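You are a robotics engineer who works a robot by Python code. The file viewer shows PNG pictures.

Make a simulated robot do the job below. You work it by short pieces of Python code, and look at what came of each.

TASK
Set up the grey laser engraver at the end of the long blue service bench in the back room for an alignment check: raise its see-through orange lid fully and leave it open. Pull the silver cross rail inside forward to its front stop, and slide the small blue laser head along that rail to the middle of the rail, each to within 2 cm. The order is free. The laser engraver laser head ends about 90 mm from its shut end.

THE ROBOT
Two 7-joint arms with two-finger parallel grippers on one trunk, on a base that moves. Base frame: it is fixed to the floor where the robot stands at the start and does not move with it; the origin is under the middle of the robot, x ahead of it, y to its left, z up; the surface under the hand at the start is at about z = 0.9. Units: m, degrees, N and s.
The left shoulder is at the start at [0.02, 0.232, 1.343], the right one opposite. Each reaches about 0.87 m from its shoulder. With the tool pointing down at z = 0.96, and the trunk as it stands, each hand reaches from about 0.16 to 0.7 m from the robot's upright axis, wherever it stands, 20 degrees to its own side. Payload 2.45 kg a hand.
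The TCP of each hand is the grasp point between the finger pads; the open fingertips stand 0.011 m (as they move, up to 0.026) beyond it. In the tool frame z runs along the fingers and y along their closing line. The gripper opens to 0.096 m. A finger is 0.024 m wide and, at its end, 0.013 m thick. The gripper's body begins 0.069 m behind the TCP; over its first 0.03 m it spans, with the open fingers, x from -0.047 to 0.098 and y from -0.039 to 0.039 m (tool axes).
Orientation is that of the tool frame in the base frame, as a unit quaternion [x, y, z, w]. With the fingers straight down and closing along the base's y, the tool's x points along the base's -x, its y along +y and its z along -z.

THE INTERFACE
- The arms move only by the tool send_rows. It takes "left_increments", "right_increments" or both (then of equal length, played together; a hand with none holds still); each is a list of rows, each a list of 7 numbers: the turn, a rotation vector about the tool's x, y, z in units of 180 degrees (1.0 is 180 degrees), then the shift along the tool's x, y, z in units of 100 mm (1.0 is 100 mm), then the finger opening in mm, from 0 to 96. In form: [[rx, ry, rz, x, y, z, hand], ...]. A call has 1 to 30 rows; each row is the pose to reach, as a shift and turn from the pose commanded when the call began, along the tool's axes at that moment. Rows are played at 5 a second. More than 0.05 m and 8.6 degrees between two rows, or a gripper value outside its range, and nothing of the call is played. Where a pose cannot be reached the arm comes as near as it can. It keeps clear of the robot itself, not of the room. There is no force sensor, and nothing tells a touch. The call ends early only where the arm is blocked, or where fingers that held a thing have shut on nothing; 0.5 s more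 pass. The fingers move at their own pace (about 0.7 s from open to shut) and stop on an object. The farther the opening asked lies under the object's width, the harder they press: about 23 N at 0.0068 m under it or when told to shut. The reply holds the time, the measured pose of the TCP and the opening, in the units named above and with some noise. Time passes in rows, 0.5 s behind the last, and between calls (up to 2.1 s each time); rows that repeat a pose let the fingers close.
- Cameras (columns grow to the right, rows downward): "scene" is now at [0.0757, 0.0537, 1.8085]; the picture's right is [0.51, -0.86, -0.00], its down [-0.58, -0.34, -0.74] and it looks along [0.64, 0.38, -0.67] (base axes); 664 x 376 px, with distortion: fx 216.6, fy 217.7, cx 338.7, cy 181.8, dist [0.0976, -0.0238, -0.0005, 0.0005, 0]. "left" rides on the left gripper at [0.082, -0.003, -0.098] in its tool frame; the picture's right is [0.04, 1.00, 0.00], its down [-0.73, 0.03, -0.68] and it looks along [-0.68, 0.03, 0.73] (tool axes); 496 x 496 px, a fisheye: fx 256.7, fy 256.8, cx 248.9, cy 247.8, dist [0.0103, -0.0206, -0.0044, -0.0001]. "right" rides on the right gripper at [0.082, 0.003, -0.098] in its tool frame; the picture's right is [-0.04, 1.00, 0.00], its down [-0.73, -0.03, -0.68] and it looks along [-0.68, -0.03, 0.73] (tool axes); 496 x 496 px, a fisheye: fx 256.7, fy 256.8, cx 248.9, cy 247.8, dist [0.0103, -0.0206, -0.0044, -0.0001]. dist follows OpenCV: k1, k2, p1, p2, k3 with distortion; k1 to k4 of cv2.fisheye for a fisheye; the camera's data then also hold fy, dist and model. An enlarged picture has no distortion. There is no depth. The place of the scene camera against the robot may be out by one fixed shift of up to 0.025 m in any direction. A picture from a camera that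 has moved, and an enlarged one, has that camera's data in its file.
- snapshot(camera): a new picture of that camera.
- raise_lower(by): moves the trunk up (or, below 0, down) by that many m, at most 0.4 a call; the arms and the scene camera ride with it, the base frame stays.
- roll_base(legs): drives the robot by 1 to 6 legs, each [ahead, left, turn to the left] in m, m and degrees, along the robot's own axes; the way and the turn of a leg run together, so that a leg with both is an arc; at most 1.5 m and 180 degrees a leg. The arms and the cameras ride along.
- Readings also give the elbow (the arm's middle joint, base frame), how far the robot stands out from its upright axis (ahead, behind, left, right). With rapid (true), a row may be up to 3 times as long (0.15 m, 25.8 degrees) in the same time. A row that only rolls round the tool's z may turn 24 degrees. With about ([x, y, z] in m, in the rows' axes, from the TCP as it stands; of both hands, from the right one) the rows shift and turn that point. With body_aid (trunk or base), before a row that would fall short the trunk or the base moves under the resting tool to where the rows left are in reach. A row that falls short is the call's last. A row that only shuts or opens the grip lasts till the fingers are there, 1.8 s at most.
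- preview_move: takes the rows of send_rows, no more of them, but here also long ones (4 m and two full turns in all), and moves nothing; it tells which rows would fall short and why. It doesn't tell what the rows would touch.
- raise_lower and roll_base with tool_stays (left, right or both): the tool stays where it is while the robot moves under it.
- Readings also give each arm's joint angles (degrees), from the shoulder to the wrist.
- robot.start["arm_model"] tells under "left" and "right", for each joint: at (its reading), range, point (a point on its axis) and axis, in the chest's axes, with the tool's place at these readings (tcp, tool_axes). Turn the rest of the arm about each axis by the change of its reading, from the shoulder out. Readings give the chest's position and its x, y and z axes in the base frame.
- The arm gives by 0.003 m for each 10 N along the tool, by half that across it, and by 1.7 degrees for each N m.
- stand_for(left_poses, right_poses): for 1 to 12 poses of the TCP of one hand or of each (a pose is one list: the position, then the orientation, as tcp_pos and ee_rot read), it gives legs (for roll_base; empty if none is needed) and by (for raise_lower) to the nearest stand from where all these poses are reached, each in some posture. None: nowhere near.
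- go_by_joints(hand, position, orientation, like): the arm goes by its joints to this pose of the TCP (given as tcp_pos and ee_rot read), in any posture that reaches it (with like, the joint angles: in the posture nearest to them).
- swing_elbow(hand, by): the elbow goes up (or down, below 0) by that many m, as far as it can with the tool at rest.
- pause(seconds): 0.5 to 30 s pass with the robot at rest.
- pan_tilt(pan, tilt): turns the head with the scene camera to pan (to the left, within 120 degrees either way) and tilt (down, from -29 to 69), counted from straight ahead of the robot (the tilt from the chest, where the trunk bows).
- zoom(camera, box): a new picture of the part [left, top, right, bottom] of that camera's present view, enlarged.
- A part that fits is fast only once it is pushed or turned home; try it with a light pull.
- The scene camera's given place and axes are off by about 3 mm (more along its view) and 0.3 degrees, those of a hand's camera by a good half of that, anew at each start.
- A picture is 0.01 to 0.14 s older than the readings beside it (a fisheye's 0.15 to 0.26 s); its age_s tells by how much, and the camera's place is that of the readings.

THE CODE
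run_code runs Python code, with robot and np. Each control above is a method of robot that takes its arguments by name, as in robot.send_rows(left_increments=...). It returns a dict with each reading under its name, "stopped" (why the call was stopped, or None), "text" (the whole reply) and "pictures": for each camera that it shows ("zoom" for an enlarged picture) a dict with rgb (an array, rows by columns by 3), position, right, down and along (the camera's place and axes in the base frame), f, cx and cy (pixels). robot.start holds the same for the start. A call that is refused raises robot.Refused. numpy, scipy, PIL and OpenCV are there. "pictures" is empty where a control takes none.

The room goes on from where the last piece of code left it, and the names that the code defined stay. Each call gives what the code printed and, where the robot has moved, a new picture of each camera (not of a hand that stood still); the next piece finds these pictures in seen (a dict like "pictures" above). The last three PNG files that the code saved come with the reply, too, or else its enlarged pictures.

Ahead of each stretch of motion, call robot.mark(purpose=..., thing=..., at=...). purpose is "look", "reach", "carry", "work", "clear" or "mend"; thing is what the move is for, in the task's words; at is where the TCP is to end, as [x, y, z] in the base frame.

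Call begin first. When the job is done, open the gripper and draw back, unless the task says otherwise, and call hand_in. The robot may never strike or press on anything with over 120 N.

Request:
begin()

```text
The code runs in /workdir/runs/start0.
time: 0.0
left_tcp_pos: [0.4058, 0.2909, 1.4441]
left_ee_rot: [0.0, 1.0, 0.0, 0.0]
left_grip_width: 0.096
left_joint angles: [-28.5, 132.9, 58.0, 94.0, 129.4, -104.3, 40.3]
left_elbow: [0.1563, 0.4669, 1.5571]
right_tcp_pos: [0.4382, -0.1103, 1.4123]
right_ee_rot: [0.0, 1.0, 0.0, 0.0]
right_grip_width: 0.0963
right_joint angles: [114.4, 27.9, -75.9, 89.3, -67.0, 114.3, -110.8]
right_elbow: [0.3052, -0.3651, 1.4828]
trunk travel left (down, up): [-0.51, 0.057]
robot x, y, heading: [-0.0021, -0.0031, -0.1]
stands out: [0.487, 0.275, 0.549, 0.44]
chest position: [0.004, 0.0008, 1.3415]
chest axes: [[1.0, 0.0, -0.0052], [0.0, 1.0, -0.0011], [0.0052, 0.0011, 1.0]]
head pan, tilt: [30.4, 41.8]
at 0 s; pictures: scene, right, left
```

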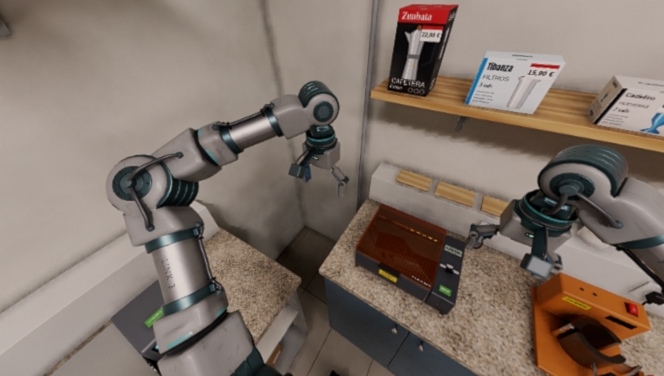

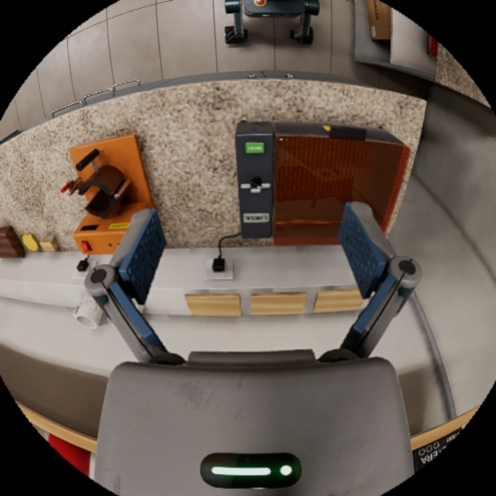

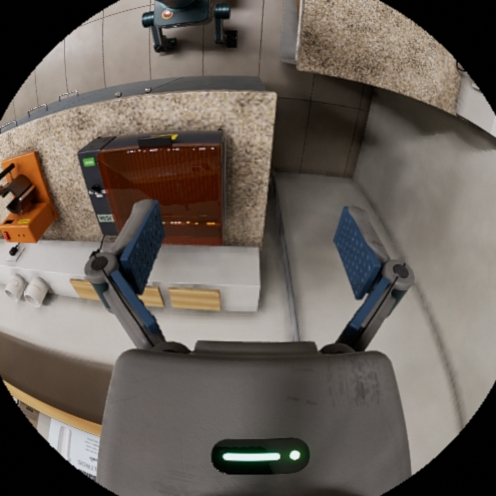

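```python
print(robot.start.keys())
for k,v in robot.start.items():
    if k not in('pictures','text'): print(k,v)
for c,p in robot.start['pictures'].items():
    print(c,{k:v for k,v in p.items() if k!='rgb'})
z1=robot.zoom(camera='scene',box=[340,190,480,330])
z2=robot.zoom(camera='left',box=[70,110,240,280])
z3=robot.zoom(camera='right',box=[225,95,425,295])
for z in (z1,z2,z3):
    p=z['pictures']['zoom'];print(p['rgb'].shape,{k:v for k,v in p.items() if k!='rgb'})
```

```text
dict_keys(['stopped', 'text', 'time', 'left_tcp_pos', 'left_ee_rot', 'left_grip_width', 'left_joint angles', 'left_elbow', 'right_tcp_pos', 'right_ee_rot', 'right_grip_width', 'right_joint angles', 'right_elbow', 'trunk travel left (down, up)', 'robot x, y, heading', 'stands out', 'chest position', 'chest axes', 'head pan, tilt', 'pictures', 'arm_model'])
stopped None
time 0.0
left_tcp_pos [0.4058, 0.2909, 1.4441]
left_ee_rot [0.0, 1.0, 0.0, 0.0]
left_grip_width 0.096
left_joint angles [-28.5, 132.9, 58.0, 94.0, 129.4, -104.3, 40.3]
left_elbow [0.1563, 0.4669, 1.5571]
right_tcp_pos [0.4382, -0.1103, 1.4123]
right_ee_rot [0.0, 1.0, 0.0, 0.0]
right_grip_width 0.0963
right_joint angles [114.4, 27.9, -75.9, 89.3, -67.0, 114.3, -110.8]
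right_elbow [0.3052, -0.3651, 1.4828]
trunk travel left (down, up) [-0.51, 0.057]
robot x, y, heading [-0.0021, -0.0031, -0.1]
stands out [0.487, 0.275, 0.549, 0.44]
chest position [0.004, 0.0008, 1.3415]
chest axes [[1.0, 0.0, -0.0052], [0.0, 1.0, -0.0011], [0.0052, 0.0011, 1.0]]
head pan, tilt [30.4, 41.8]
arm_model {'left': {'at': [-28.54, 132.85, 57.99, 94.03, 129.36, -104.29, 40.34], 'range': [[-66.0, 170.0], [-23.0, 147.0], [-147.0, 147.0], [2.0, 144.0], [-164.0, 164.0], [-115.0, 115.0], [-172.0, 172.0]], 'point': [[0.0153, 0.16, 0.0014], [0.0153, 0.2309, 0.0015], [0.0485, 0.3064, 0.0632], [0.1493, 0.4648, 0.2162], [0.2354, 0.4222, 0.2606], [0.3942, 0.2871, 0.3149], [0.3946, 0.2872, 0.2599]], 'axis': [[0.0, -1.0, -0.0011], [0.8802, 0.0005, -0.4747], [-0.3228, -0.7325, -0.5994], [0.5619, 0.3613, -0.7441], [-0.737, 0.6271, -0.2521], [-0.6468, -0.7626, -0.0064], [-0.0082, -0.0014, 1.0]], 'slides': [False, False, False, False, False, False, False], 'tcp': [0.3959, 0.2874, 0.1083], 'tool_axes': [[-1.0, -0.0007, -0.0082], [-0.0007, 1.0, 0.0013], [0.0082, 0.0014, -1.0]]}, 'right': {'at': [114.37, 27.89, -75.93, 89.31, -66.98, 114.28, -110.85], 'range': [[-66.0, 170.0], [-23.0, 147.0], [-147.0, 147.0], [2.0, 144.0], [-164.0, 164.0], [-115.0, 115.0], [-172.0, 172.0]], 'point': [[0.0153, -0.1629, 0.0011], [0.0153, -0.2338, 0.001], [0.0981, -0.282, 0.0388], [0.3007, -0.3684, 0.1395], [0.3575, -0.2967, 0.1926], [0.4267, -0.1133, 0.282], [0.4272, -0.1133, 0.227]], 'axis': [[0.0, -1.0, -0.0011], [0.4158, 0.001, -0.9094], [0.8038, -0.4682, 0.367], [-0.5068, -0.2158, 0.8346], [0.3212, 0.8512, 0.4152], [-0.9345, 0.356, -0.0069], [0.008, 0.0017, -1.0]], 'slides': [False, False, False, False, False, False, False], 'tcp': [0.4284, -0.113, 0.0754], 'tool_axes': [[-1.0, 0.0001, -0.008],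 [0.0001, 1.0, 0.0017], [0.008, 0.0017, -1.0]]}}
scene {'position': array([0.0757, 0.0537, 1.8085]), 'right': array([ 5.054e-01, -8.629e-01, -8.000e-04]), 'down': array([-0.5778, -0.3377, -0.7431]), 'along': array([ 0.6409,  0.376 , -0.6692]), 'f': 216.6, 'cx': 338.7, 'cy': 181.8, 'fy': 217.7, 'dist': array([ 0.0976, -0.0238, -0.0005,  0.0005,  0.    ]), 'model': 'radial', 'age_s': 0.028}
right {'position': array([ 0.3581, -0.1073,  1.5116]), 'right': array([4.050e-02, 9.992e-01, 1.000e-04]), 'down': array([ 0.7337, -0.0298,  0.6787]), 'along': array([ 0.6783, -0.0274, -0.7344]), 'f': 256.7, 'cx': 248.9, 'cy': 247.8, 'fy': 256.8, 'dist': array([ 0.0103, -0.0206, -0.0044, -0.0001]), 'model': 'fisheye', 'age_s': 0.231}
left {'position': array([0.3257, 0.2874, 1.5434]), 'right': array([-4.090e-02,  9.992e-01, -5.000e-04]), 'down': array([0.7333, 0.0304, 0.6791]), 'along': array([ 0.6786,  0.0274, -0.734 ]), 'f': 256.7, 'cx': 248.9, 'cy': 247.8, 'fy': 256.8, 'dist': array([ 0.0103, -0.0206, -0.0044, -0.0001]), 'model': 'fisheye', 'age_s': 0.25}
(377, 664, 3) {'position': array([0.0757, 0.0537, 1.8085]), 'right': array([ 5.054e-01, -8.629e-01, -8.000e-04]), 'down': array([-0.5778, -0.3377, -0.7431]), 'along': array([ 0.6409,  0.376 , -0.6692]), 'f': 607.4, 'cx': 139.1, 'cy': -22.3, 'age_s': 0.028}
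(496, 496, 3) {'position': array([0.3257, 0.2874, 1.5434]), 'right': array([-4.090e-02,  9.992e-01, -5.000e-04]), 'down': array([0.7333, 0.0304, 0.6791]), 'along': array([ 0.6786,  0.0274, -0.734 ]), 'f': 530.7, 'cx': 514.4, 'cy': 405.7, 'age_s': 0.25}
(496, 496, 3) {'position': array([ 0.3581, -0.1073,  1.5116]), 'right': array([4.050e-02, 9.992e-01, 1.000e-04]), 'down': array([ 0.7337, -0.0298,  0.6787]), 'along': array([ 0.6783, -0.0274, -0.7344]), 'f': 455.2, 'cx': 48.1, 'cy': 391.3, 'age_s': 0.231}
at 0 s; pictures: 002_zoom.png, 003_zoom.png, 004_zoom.png
```

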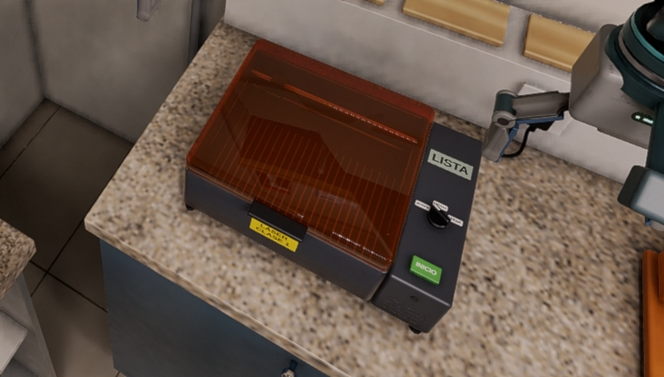

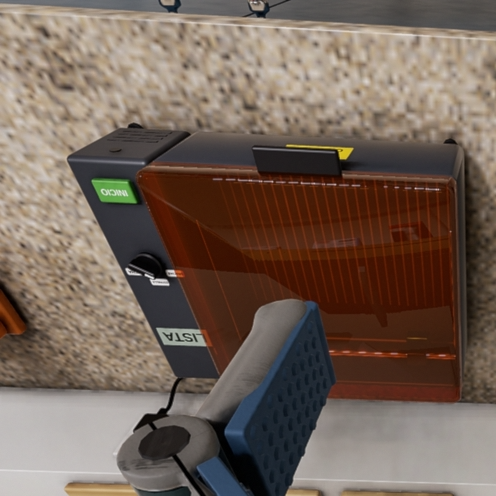

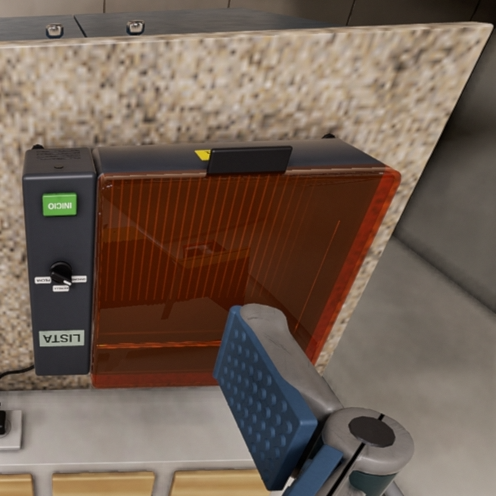

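```python
import cv2
from PIL import Image
from scipy.spatial.transform import Rotation as Rot
def ray(p,u,v):
    if p.get('model') in('fisheye','radial') and 'dist' in p:
        K=np.array([[p['f'],0,p['cx']],[0,p.get('fy',p['f']),p['cy']],[0,0,1.]])
        pt=np.array([[[u,v]]],float)
        if p['model']=='fisheye': x,y=cv2.fisheye.undistortPoints(pt,K,np.array(p['dist'],float))[0,0]
        else: x,y=cv2.undistortPoints(pt,K,np.array(p['dist'],float))[0,0]
    else:
        x=(u-p['cx'])/p['f'];y=(v-p['cy'])/p['f']
    d=x*np.array(p['right'])+y*np.array(p['down'])+np.array(p['along'])
    return np.array(p['position']),d/np.linalg.norm(d)
def tri(*obs):
    A=np.zeros((3,3));b=np.zeros(3);rs=[]
    for p,u,v in obs:
        o,d=ray(p,u,v);M=np.eye(3)-np.outer(d,d);A+=M;b+=M@o;rs.append((o,M))
    X=np.linalg.solve(A,b)
    return X.round(4),[round(float(np.linalg.norm(M@(X-o))),4) for o,M in rs]
def onz(p,u,v,z):
    o,d=ray(p,u,v);return (o+d*(z-o[2])/d[2]).round(4)
def proj(p,X):
    d=np.array(X)-p['position'];c=np.array([d@p['right'],d@p['down'],d@p['along']])
    if p.get('model') in('fisheye','radial') and 'dist' in p:
        K=np.array([[p['f'],0,p['cx']],[0,p.get('fy',p['f']),p['cy']],[0,0,1.]])
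        if p['model']=='fisheye': return cv2.fisheye.projectPoints(c.reshape(1,1,3),np.zeros(3),np.zeros(3),K,np.array(p['dist'],float))[0].ravel()
        return cv2.projectPoints(c.reshape(1,1,3),np.zeros(3),np.zeros(3),K,np.array(p['dist'],float))[0].ravel()
    return np.array([p['cx']+p['f']*c[0]/c[2],p['cy']+p['f']*c[1]/c[2]])
def Z(cam,box): return robot.zoom(camera=cam,box=box)['pictures']['zoom']
S1,L1,R1=[z['pictures']['zoom'] for z in (z1,z2,z3)]
print('tab front y+',tri((S1,248,211),(L1,339,151),(R1,292,147)))
print('tab front y-',tri((S1,302,238),(L1,252,146),(R1,210,149)))
print('tab back y+',tri((S1,254,200),(L1,341,175),(R1,285,172)))
print('lid front y+',tri((S1,188,160),(L1,455,181),(R1,397,171)))
print('lid front y-',tri((S1,386,269),(L1,139,171),(R1,98,177)))
print('lid back y-',tri((S1,435,109),(R1,92,387)))
print('lid back y+',tri((S1,258,39),(L1,461,401)))
print('inicio',tri((S1,426,269),(L1,114,190),(R1,59,205)))
print('bench corner',tri((S1,85,222),(R1,493,24)))
S2=Z('scene',[370,255,410,295])
L2=Z('left',[130,120,190,180])
R2=Z('right',[315,105,375,165])
```

```text
tab front y+ (array([0.4962, 0.1293, 1.017 ]), [0.0017, 0.0015, 0.0006])
tab front y- (array([0.4952, 0.0505, 1.0183]), [0.0044, 0.002, 0.0029])
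tab back y+ (array([0.5173, 0.1282, 1.018 ]), [0.0007, 0.0011, 0.0016])
lid front y+ (array([0.5186, 0.2359, 1.0258]), [0.0035, 0.0043, 0.0014])
lid front y- (array([ 0.5157, -0.0582,  1.0213]), [0.0074, 0.0044, 0.0044])
lid back y- (array([ 0.8169, -0.0601,  1.0047]), [0.0024, 0.0024])
lid back y+ (array([0.7962, 0.2361, 1.0251]), [0.0024, 0.0024])
inicio (array([ 0.5436, -0.1003,  1.0121]), [0.0037, 0.0018, 0.003])
bench corner (array([0.4159, 0.3501, 0.907 ]), [0.0019, 0.0019])
at 0 s; pictures: 005_zoom.png, 006_zoom.png, 007_zoom.png
```

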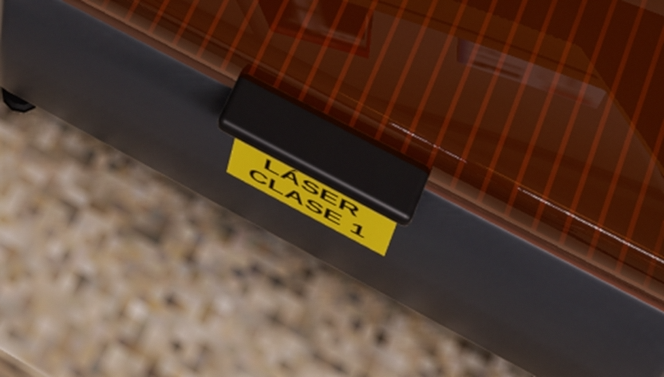

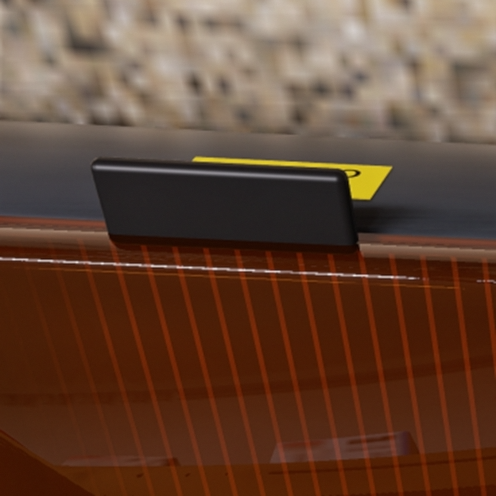

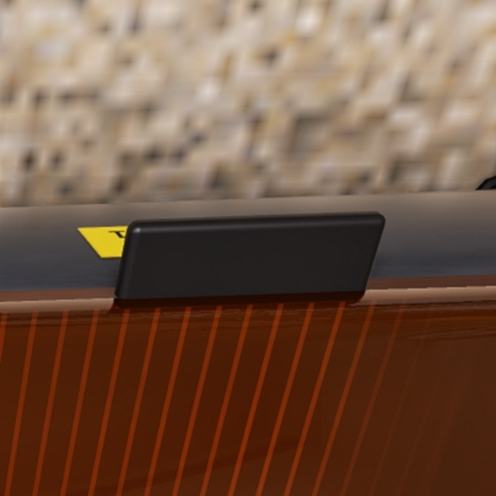

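```python
print('label bottom y-',tri((L2,194,156),(R2,77,228)),tri((L2,194,156),(R2,77,228),(S2,385,256)))
print('label bottom y+',tri((L2,392,167),(S2,227,173)))
print('tab front y- ',tri((L2,92,163),(R2,128,225)),tri((L2,92,163),(R2,128,225),(S2,412,219)))
print('tab front y+ ',tri((L2,347,175),(R2,386,217)),tri((L2,347,175),(R2,386,217),(S2,219,120)))
print('tab back y- ',tri((L2,110,236),(R2,115,298)),)
print('tab back y+ ',tri((L2,357,247),(R2,366,291)),)
S3=Z('scene',[372,195,412,235])
S4=Z('scene',[425,215,465,255])
L3=Z('left',[170,195,235,260])
```

```text
label bottom y- (array([0.5148, 0.0533, 0.9434]), [0.0007, 0.0007]) (array([0.5148, 0.0541, 0.9439]), [0.0011, 0.0011, 0.0015])
label bottom y+ (array([0.5142, 0.1242, 0.9452]), [0.0001, 0.0001])
tab front y-  (array([0.495 , 0.0488, 1.0159]), [0.0003, 0.0003]) (array([0.4951, 0.0498, 1.017 ]), [0.0009, 0.0012, 0.0019])
tab front y+  (array([0.4953, 0.1291, 1.0171]), [0.0006, 0.0006]) (array([0.4953, 0.1291, 1.0173]), [0.0007, 0.0005, 0.0003])
tab back y-  (array([0.5167, 0.0486, 1.017 ]), [0.0, 0.0])
tab back y+  (array([0.5167, 0.1288, 1.0189]), [0.0005, 0.0005])
at 0 s; pictures: 008_zoom.png, 009_zoom.png, 010_zoom.png
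```

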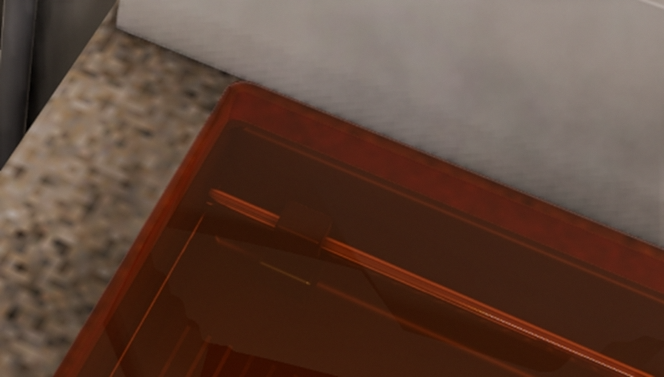

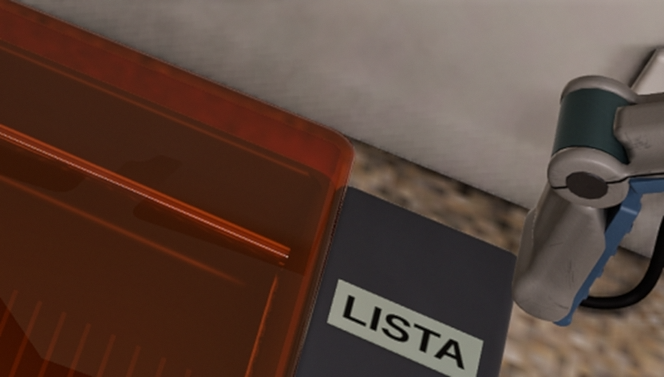

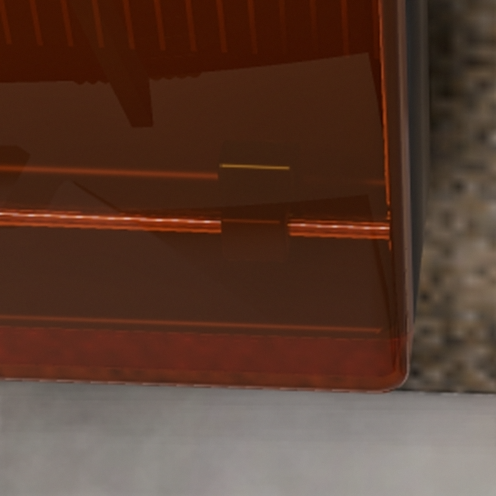

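```python
R3=Z('right',[255,195,325,265])
S5=Z('scene',[345,235,385,275])
S6=Z('scene',[350,0,560,210])
```

```text
at 0 s; pictures: 011_zoom.png, 012_zoom.png, 013_zoom.png
```

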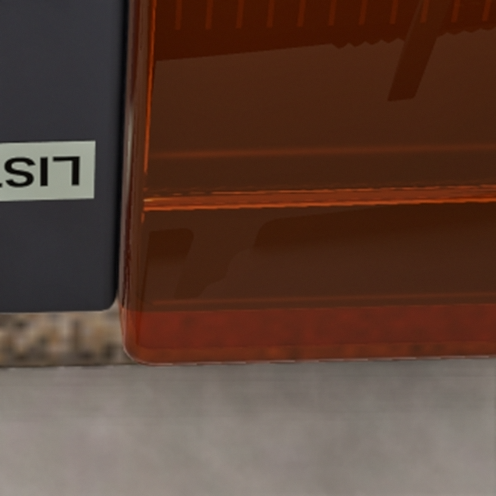

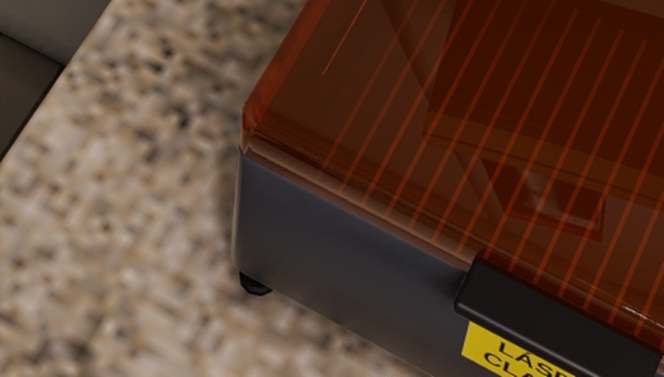

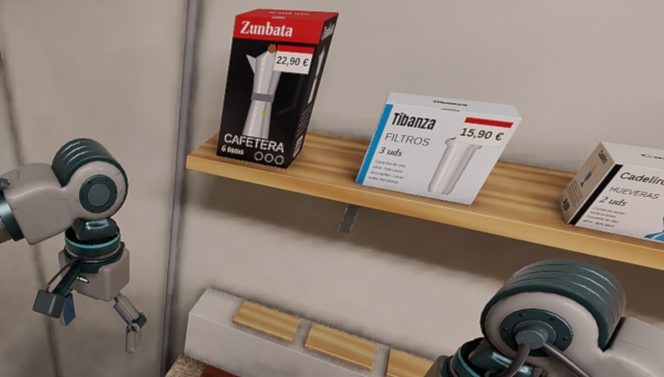

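```python
print('lid back y+',tri((S3,235,81),(L3,407,389)))
print('lid back y-',tri((S4,354,140),(R3,126,363)))
print('panel back y+',tri((S4,349,186),(R3,113,309)))
print('LISTA corner',tri((S4,339,280),(R3,94,198)),tri((S4,327,321),(R3,95,141)))
print('rail y- end',tri((S4,290,254),(R3,143,204)))
print('rail y+ end',tri((S3,212,195),(L3,389,231)))
print('head yellow',tri((S3,260,262),(L3,289,168)),tri((S3,310,284),(L3,221,165)))
print('head back',tri((S3,290,197),(L3,289,263)),tri((S3,334,216),(L3,223,260)))
for z in (1.01,1.02,1.03): print(z,onz(S5,243,150,z),onz(S5,243,115,z))
print(onz(S5,255,290,0.905))
P0=robot.start['pictures']
print('backsplash top front corner',tri((S6,190,314),(P0['left'],260,287)))
print('backsplash top back corner',tri((S6,208,288),(P0['left'],259,312)))
print('backsplash bottom',tri((S3,118,27),(P0['left'],261,247)))
# shelf front edge: line along y
def line_y(*obs):
    A=[];b=[]
    for p,u,v in obs:
        o,d=ray(p,u,v);n=np.array([d[2],-d[0]]);n/=np.linalg.norm(n);A.append(n);b.append(n@o[[0,2]])
    return np.linalg.lstsq(np.array(A),np.array(b),rcond=None)[0]
L4=Z('left',[0,340,130,470]);R4=Z('right',[380,370,496,486])
Image.fromarray(P0['scene']['rgb']).resize((1328,752),Image.LANCZOS).save('a.png')
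Image.fromarray(P0['left']['rgb']).resize((992,992),Image.LANCZOS).save('b.png')
Image.fromarray(P0['right']['rgb']).resize((992,992),Image.LANCZOS).save('c.png')
```

```text
lid back y+ (array([0.7961, 0.2355, 1.0277]), [0.0021, 0.0021])
lid back y- (array([ 0.8171, -0.0602,  1.0069]), [0.0028, 0.0028])
panel back y+ (array([ 0.8012, -0.0649,  0.9932]), [0.0025, 0.0025])
LISTA corner (array([ 0.7572, -0.0724,  0.9801]), [0.002, 0.002]) (array([ 0.7329, -0.0721,  0.9787]), [0.0012, 0.0012])
rail y- end (array([ 0.7714, -0.0522,  0.9662]), [0.002, 0.002])
rail y+ end (array([0.7582, 0.2263, 0.9814]), [0.0014, 0.0014])
head yellow (array([0.7328, 0.1899, 0.9784]), [0.0012, 0.0012]) (array([0.7348, 0.164 , 0.9755]), [0.001, 0.001])
head back (array([0.7656, 0.1893, 0.9942]), [0.0009, 0.0009]) (array([0.7619, 0.1655, 0.9983]), [0.0009, 0.0009])
1.01 [0.5173 0.2334 1.01  ] [0.5321 0.2409 1.01  ]
1.02 [0.5118 0.2311 1.02  ] [0.5264 0.2386 1.02  ]
1.03 [0.5063 0.2289 1.03  ] [0.5207 0.2362 1.03  ]
[0.5155 0.2203 0.905 ]
backsplash top front corner (array([0.9194, 0.3432, 1.0644]), [0.0047, 0.0047])
backsplash top back corner (array([1.0729, 0.3506, 1.0532]), [0.0051, 0.0051])
backsplash bottom (array([0.9565, 0.357 , 0.8556]), [0.0005, 0.0005])
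at 0 s; pictures: a.png, b.png, c.png
```

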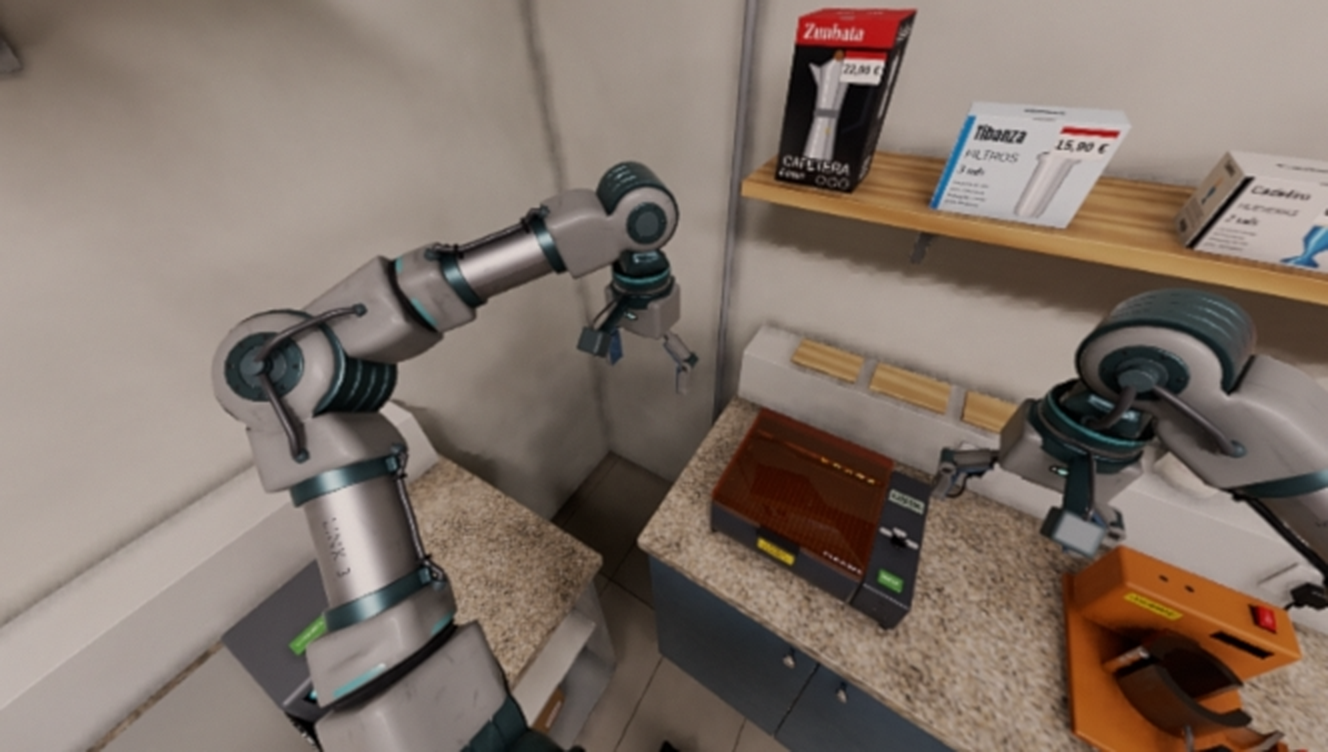

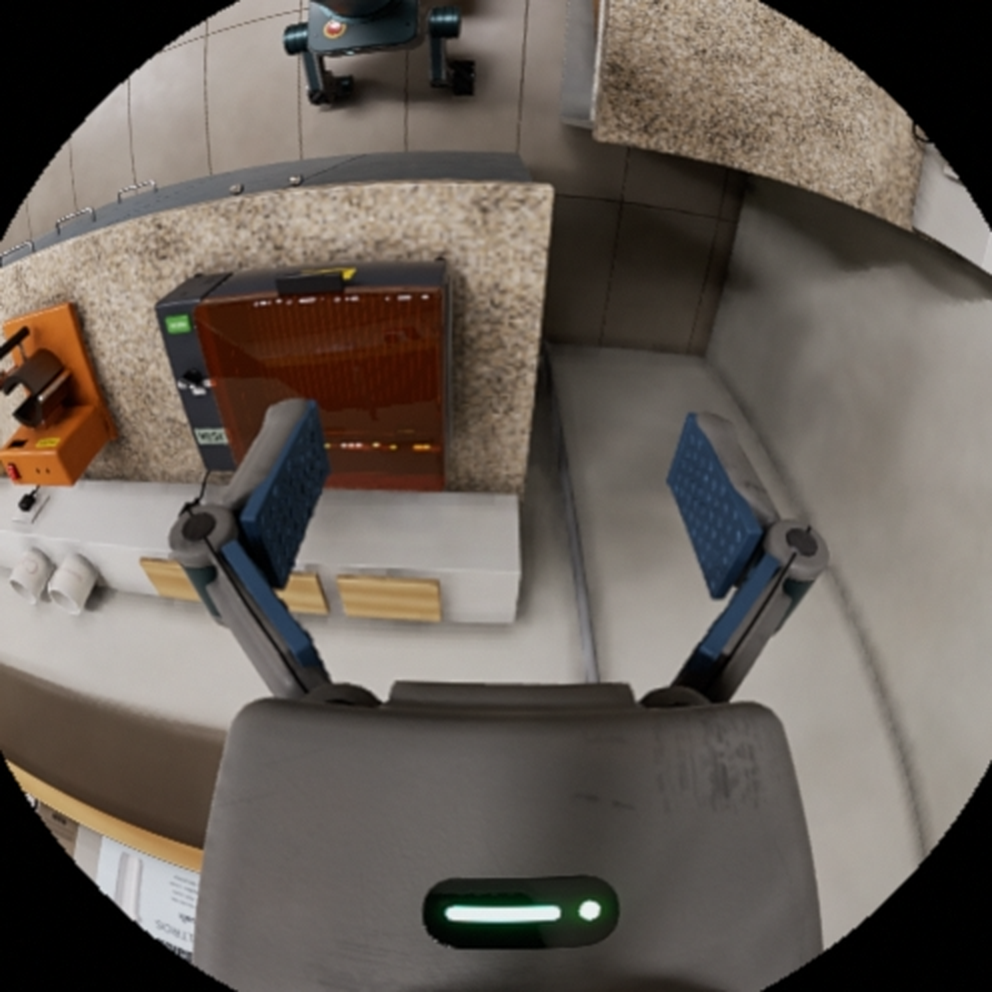

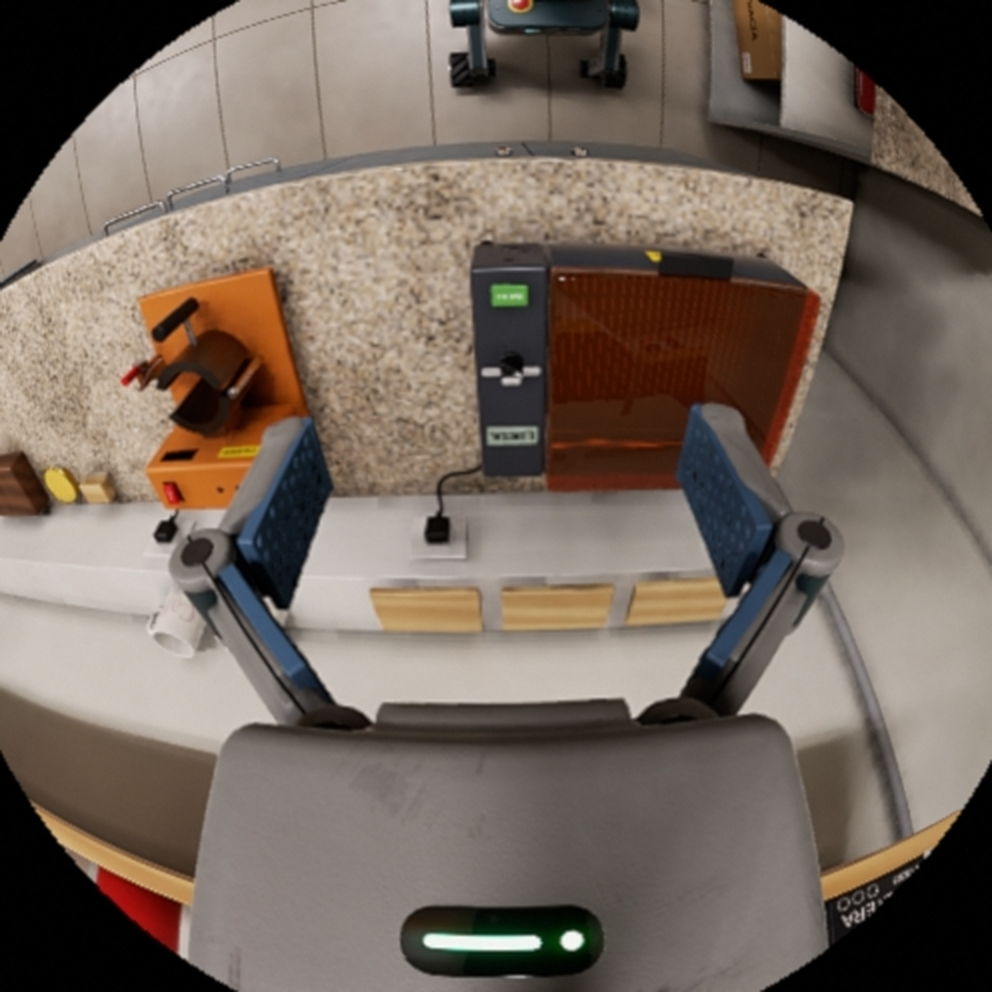

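```python
L5=Z('left',[200,125,240,165]);R5=Z('right',[380,122,420,162])
L6=Z('left',[73,128,123,178]);R6=Z('right',[232,115,292,175])
L7=Z('left',[88,200,132,244]);R7=Z('right',[235,202,285,252])
def mont(ps,name,cols=2):
    h=max(p['rgb'].shape[0] for p in ps);w=max(p['rgb'].shape[1] for p in ps)
    rows=(len(ps)+cols-1)//cols
    im=np.zeros((h*rows,w*cols,3),np.uint8)
    for i,p in enumerate(ps):
        a=p['rgb'];im[(i//cols)*h:(i//cols)*h+a.shape[0],(i%cols)*w:(i%cols)*w+a.shape[1]]=a
    im=(255*(im/255.)**0.7).astype(np.uint8)
    Image.fromarray(im).save(name)
mont([L5,R5],'a.png');mont([L6,R6],'b.png');mont([L7,R7],'c.png')
```

```text
at 0 s; pictures: a.png, b.png, c.png
```

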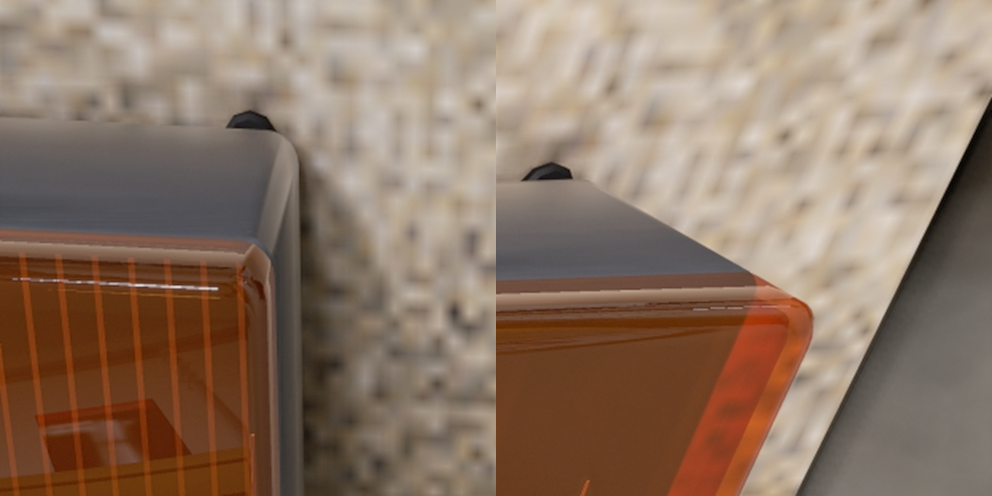

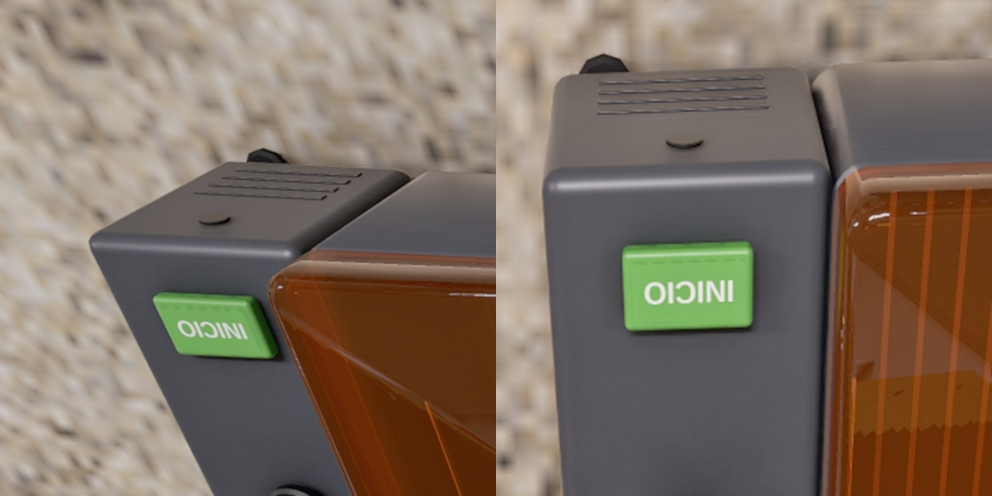

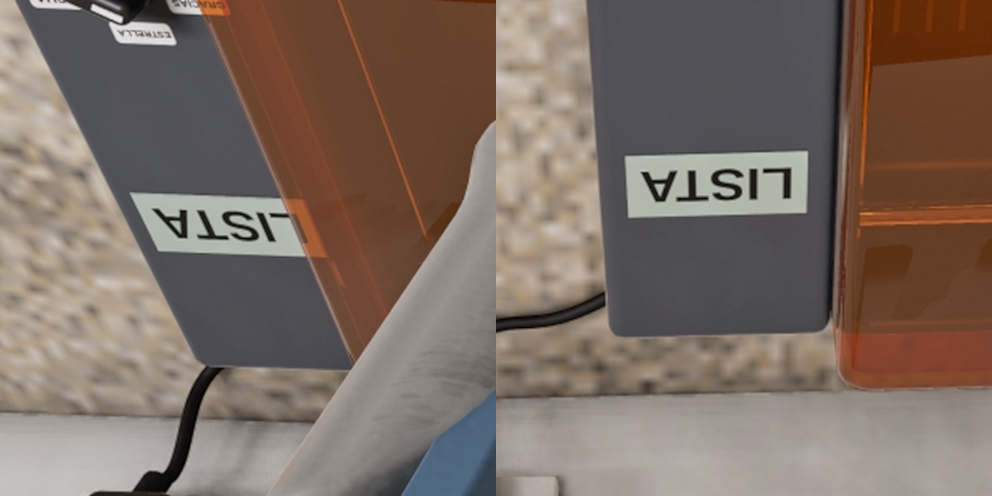

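```python
print('lid top front y+',tri((L5,266,262),(R5,808-496,308)))
print('body top front y+',tri((L5,262,247),(R5,755-496,274)))
print('foot',tri((L5,250,110),(R5,551-496,163)),tri((L6,264,149),(R6,604-496,54)))
print('panel front y-',tri((L6,92,240),(R6,547-496,180)))
print('lid top front y-',tri((L6,272,281),(R6,838-496,190)))
print('LISTA',tri((L7,130,193),(R7,625-496,156)),tri((L7,158,251),(R7,628-496,218)))
print('panel back y-',tri((L7,199,365),(R7,610-496,336)))
for z in (1.02,1.025,1.03): print(z,onz(R7,840-496,388,z),onz(L3,407,390,z),onz(S3,235,81,z),onz(S4,354,140,z))
for z in (1.0,1.005): print(z,onz(R7,610-496,336,z),onz(L7,199,365,z),onz(S4,349,186,z))
print('shelf front bottom edge',line_y((P0['scene'],372,98),(P0['scene'],600,139),(P0['left'],50,408),(P0['right'],60,424),(P0['right'],440,426)))
print('backsplash bottom',onz(L7,100,416,0.905),onz(R7,200,394,0.905),onz(S3,118,27,0.905))
print(robot.start['text'])
```

```text
lid top front y+ (array([0.518 , 0.2379, 1.028 ]), [0.0032, 0.0032])
body top front y+ (array([0.5186, 0.2349, 1.0064]), [0.0002, 0.0002])
foot (array([0.5136, 0.2225, 0.903 ]), [0.001, 0.001]) (array([ 0.5121, -0.1261,  0.9007]), [0.0004, 0.0004])
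panel front y- (array([ 0.5178, -0.1406,  1.0001]), [0.0005, 0.0005])
lid top front y- (array([ 0.518 , -0.0622,  1.0255]), [0.002, 0.002])
LISTA (array([ 0.7135, -0.134 ,  1.0054]), [0.001, 0.001]) (array([ 0.7386, -0.1344,  1.0057]), [0.0013, 0.0013])
panel back y- (array([ 0.7955, -0.144 ,  1.0012]), [0.001, 0.001])
1.02 [ 0.8087 -0.0615  1.02  ] [0.8064 0.2345 1.02  ] [0.8003 0.2369 1.02  ] [ 0.8011 -0.0581  1.02  ]
1.025 [ 0.8041 -0.062   1.025 ] [0.8018 0.235  1.025 ] [0.7957 0.2358 1.025 ] [ 0.7965 -0.0574  1.025 ]
1.03 [ 0.7995 -0.0624  1.03  ] [0.7972 0.2355 1.03  ] [0.7911 0.2346 1.03  ] [ 0.7919 -0.0567  1.03  ]
1.0 [ 0.7979 -0.1441  1.    ] [ 0.7952 -0.1444  1.    ] [ 0.7918 -0.0639  1.    ]
1.005 [ 0.7936 -0.1438  1.005 ] [ 0.7909 -0.1405  1.005 ] [ 0.7874 -0.0631  1.005 ]
shelf front bottom edge [0.7683102  1.52312464]
backsplash bottom [ 0.91   -0.2773  0.905 ] [ 0.9151 -0.1147  0.905 ] [0.9114 0.3413 0.905 ]
time: 0.0
left_tcp_pos: [0.4058, 0.2909, 1.4441]
left_ee_rot: [0.0, 1.0, 0.0, 0.0]
left_grip_width: 0.096
left_joint angles: [-28.5, 132.9, 58.0, 94.0, 129.4, -104.3, 40.3]
left_elbow: [0.1563, 0.4669, 1.5571]
right_tcp_pos: [0.4382, -0.1103, 1.4123]
right_ee_rot: [0.0, 1.0, 0.0, 0.0]
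right_grip_width: 0.0963
right_joint angles: [114.4, 27.9, -75.9, 89.3, -67.0, 114.3, -110.8]
right_elbow: [0.3052, -0.3651, 1.4828]
trunk travel left (down, up): [-0.51, 0.057]
robot x, y, heading: [-0.0021, -0.0031, -0.1]
stands out: [0.487, 0.275, 0.549, 0.44]
chest position: [0.004, 0.0008, 1.3415]
chest axes: [[1.0, 0.0, -0.0052], [0.0, 1.0, -0.0011], [0.0052, 0.0011, 1.0]]
head pan, tilt: [30.4, 41.8]
at 0 s; pictures: none, as the robot has not moved
```

```python
print('wheels',tri((P0['left'],231,47),(P0['right'],308,43)),onz(P0['right'],308,43,0.06),onz(P0['left'],231,47,0.06))
print('knobs',tri((P0['left'],118,94),(P0['right'],252,75.5)),tri((P0['left'],148,90),(P0['right'],290,75.5)))
print('side table corner',tri((P0['left'],297,69),(P0['scene'],301,278),(P0['right'],435,80)))
print('cabinet bottom',onz(P0['left'],200,76,0.1),onz(P0['left'],200,76,0.0))
def Rp(phi):  # tool z pitched phi deg below +x, tool y = +y
    a=np.radians(phi);z=np.array([np.cos(a),0,-np.sin(a)]);y=np.array([0,1.,0]);return Rot.from_matrix(np.c_[np.cross(y,z),y,z])
def pose(p,phi): return list(map(float,p))+list(map(float,Rp(phi).as_quat()))
ps=[pose([0.46,0.089,1.04],35),pose([0.495,0.089,1.02],35),pose([0.59,0.089,1.22],35),pose([0.80,0.089,1.30],30),pose([0.88,0.089,1.29],25),pose([0.75,0.177,1.0],70),pose([0.55,0.089,1.0],80)]
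r=robot.stand_for(left_poses=ps);print(r['text'])
r=robot.stand_for(right_poses=ps);print(r['text'])
S7=Z('scene',[365,40,445,120]);R4=Z('right',[405,395,485,475]);L4=Z('left',[25,385,115,475]);S8=Z('scene',[460,40,580,140])
mont([S7,R4],'a.png');mont([S8,L4],'b.png')
```

```text
wheels (array([0.2744, 0.1934, 0.0998]), [0.0004, 0.0004]) [0.2724 0.2019 0.06  ] [0.2726 0.1908 0.06  ]
knobs (array([ 0.4122, -0.1014,  0.7908]), [0.0005, 0.0005]) (array([ 0.4132, -0.0013,  0.7903]), [0.0003, 0.0003])
side table corner (array([0.352 , 0.4023, 0.8799]), [0.0033, 0.0089, 0.0075])
cabinet bottom [0.4373 0.0329 0.1   ] [0.445  0.0153 0.    ]
legs: [[0.15, 0.0, 0.0]]
by: 0.0
legs: [[0.075, 0.075, 0.0], [0.0, 0.0, 30.0]]
by: 0.0
at 0 s; pictures: scene, a.png, b.png
```

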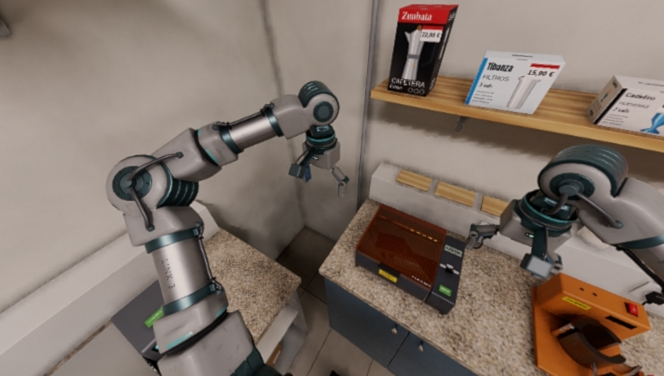

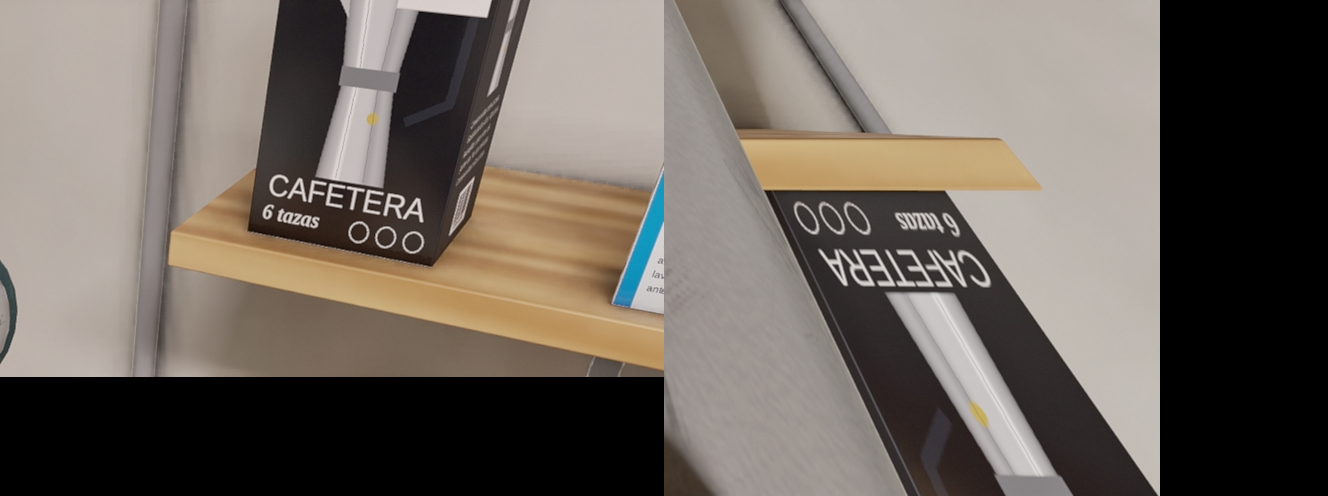

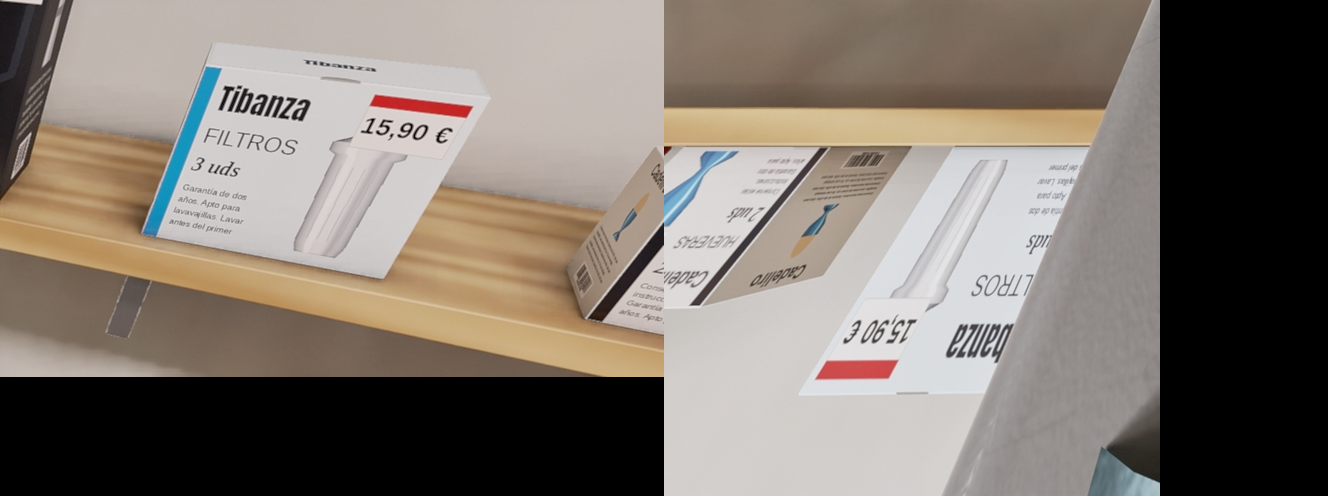

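```python
print('shelf',tri((S7,170,265),(R4,336,138)),tri((S7,171,231),(R4,377,190)))
from scipy.optimize import least_squares
AM=robot.start['arm_model']
def fk(h,q):
    m=AM[h];R=np.eye(3);t=np.zeros(3);pts=[]
    for i in range(7):
        p=np.array(m['point'][i]);a=np.array(m['axis'][i]);a=a/np.linalg.norm(a)
        pts.append(R@p+t)
        Ri=Rot.from_rotvec(a*np.radians(q[i]-m['at'][i])).as_matrix()
        t=R@(p-Ri@p)+t;R=R@Ri
    return R@np.array(m['tcp'])+t,R@np.array(m['tool_axes']).T,pts
def ik(h,p,R,q0,chest,w=0.0003):
    rg=np.array(AM[h]['range'])
    def f(q):
        a,B,_=fk(h,q)
        return np.r_[(a+chest-p)*10,Rot.from_matrix(B.T@R.as_matrix()).as_rotvec()*2,(q-q0)*w]
    s=least_squares(f,np.clip(q0,rg[:,0]+2.01,rg[:,1]-2.01),bounds=(rg[:,0]+2,rg[:,1]-2))
    a,B,pts=fk(h,s.x)
    return s.x,np.linalg.norm(a+chest-p),pts[3]+chest,pts[5]+chest
def sim(h,way,q,chest,n=6):
    q=np.array(q,float)
    for (p0,f0),(p1,f1) in zip(way[:-1],way[1:]):
        em=0
        for s in np.linspace(0,1,n+1)[1:]:
            q,e,el,wr=ik(h,np.array(p0)*(1-s)+np.array(p1)*s,Rp(f0*(1-s)+f1*s),q,chest);em=max(em,e)
        print(p1,f1,q.round(0),round(em,4),'elbow',el.round(2),'wrist',wr.round(2))
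    return q
for dx,dz in((0.10,0),(0.10,-0.05)):
    ch=np.array([0.008+dx,0.002,1.338+dz])
    way=[([0.4058+dx,0.2909,1.4441+dz],90),([0.46,0.089,1.06],45),([0.495,0.089,1.02],45),([0.59,0.089,1.22],40),([0.80,0.089,1.30],25),([0.89,0.089,1.28],20),([0.72,0.12,1.27],30),([0.72,0.177,1.08],70),([0.75,0.177,1.0],70),([0.55,0.089,1.0],80)]
    sim('left',way,robot.start['left_joint angles'],ch);print()
```

```text
shelf (array([0.7845, 0.3372, 1.5201]), [0.0054, 0.0054]) (array([0.786 , 0.3387, 1.5436]), [0.0064, 0.0064])
[0.46, 0.089, 1.06] 45 [-64. 145.  41. 142.  34. -58. 123.] 0.0521 elbow [0.4  0.41 1.45] wrist [0.37 0.16 1.25]
[0.495, 0.089, 1.02] 45 [-64. 145.  34. 140.  23. -53. 128.] 0.0681 elbow [0.4  0.42 1.45] wrist [0.38 0.18 1.23]
[0.59, 0.089, 1.22] 40 [-64. 145.  66. 130.  49. -74. 105.] 0.0537 elbow [0.4  0.41 1.46] wrist [0.43 0.11 1.36]
[0.8, 0.089, 1.3] 25 [-64. 145.  63. 100.  40. -46.  90.] 0.0482 elbow [0.4  0.41 1.46] wrist [0.59 0.16 1.39]
[0.89, 0.089, 1.28] 20 [-64. 145.  57.  91.  31. -31.  96.] 0.1037 elbow [0.4  0.41 1.46] wrist [0.63 0.2  1.37]
[0.72, 0.12, 1.27] 30 [-64. 145.  64. 110.  42. -61.  95.] 0.083 elbow [0.4  0.41 1.46] wrist [0.54 0.13 1.38]
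[0.72, 0.177, 1.08] 70 [-64. 145.  43.  98.  88. -37.  62.] 0.0479 elbow [0.4  0.41 1.45] wrist [0.6  0.23 1.29]
[0.75, 0.177, 1.0] 70 [-64. 145.  33.  98.  82. -24.  66.] 0.1048 elbow [0.4  0.42 1.45] wrist [0.59 0.26 1.25]
[0.55, 0.089, 1.0] 80 [-64. 145.  39. 121.  76. -36.  87.] 0.0944 elbow [0.4  0.41 1.45] wrist [0.48 0.19 1.24]

[0.46, 0.089, 1.06] 45 [-64. 145.  52. 142.  47. -65. 117.] 0.0416 elbow [0.4  0.41 1.4 ] wrist [0.37 0.14 1.24]
[0.495, 0.089, 1.02] 45 [-64. 145.  42. 142.  31. -61. 124.] 0.0459 elbow [0.4  0.41 1.4 ] wrist [0.37 0.16 1.21]
[0.59, 0.089, 1.22] 40 [-64. 145.  75. 128.  56. -80.  99.] 0.0348 elbow [0.39 0.41 1.41] wrist [0.43 0.1  1.35]
[0.8, 0.089, 1.3] 25 [-64. 145.  70.  98.  45. -49.  83.] 0.0423 elbow [0.39 0.41 1.41] wrist [0.59 0.15 1.38]
[0.89, 0.089, 1.28] 20 [-64. 145.  62.  90.  37. -33.  88.] 0.0939 elbow [0.4  0.41 1.41] wrist [0.63 0.2  1.36]
[0.72, 0.12, 1.27] 30 [-64. 145.  71. 108.  48. -66.  87.] 0.0735 elbow [0.39 0.41 1.41] wrist [0.54 0.13 1.37]
[0.72, 0.177, 1.08] 70 [-64. 145.  50.  95.  92. -46.  58.] 0.0306 elbow [0.4  0.41 1.4 ] wrist [0.61 0.21 1.28]
[0.75, 0.177, 1.0] 70 [-64. 145.  39.  96.  88. -30.  61.] 0.0771 elbow [0.4  0.41 1.4 ] wrist [0.61 0.25 1.22]
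[0.55, 0.089, 1.0] 80 [-64. 145.  46. 121.  82. -44.  84.] 0.0673 elbow [0.4  0.41 1.4 ] wrist [0.49 0.16 1.23]
at 0 s; pictures: none, as the robot has not moved
```

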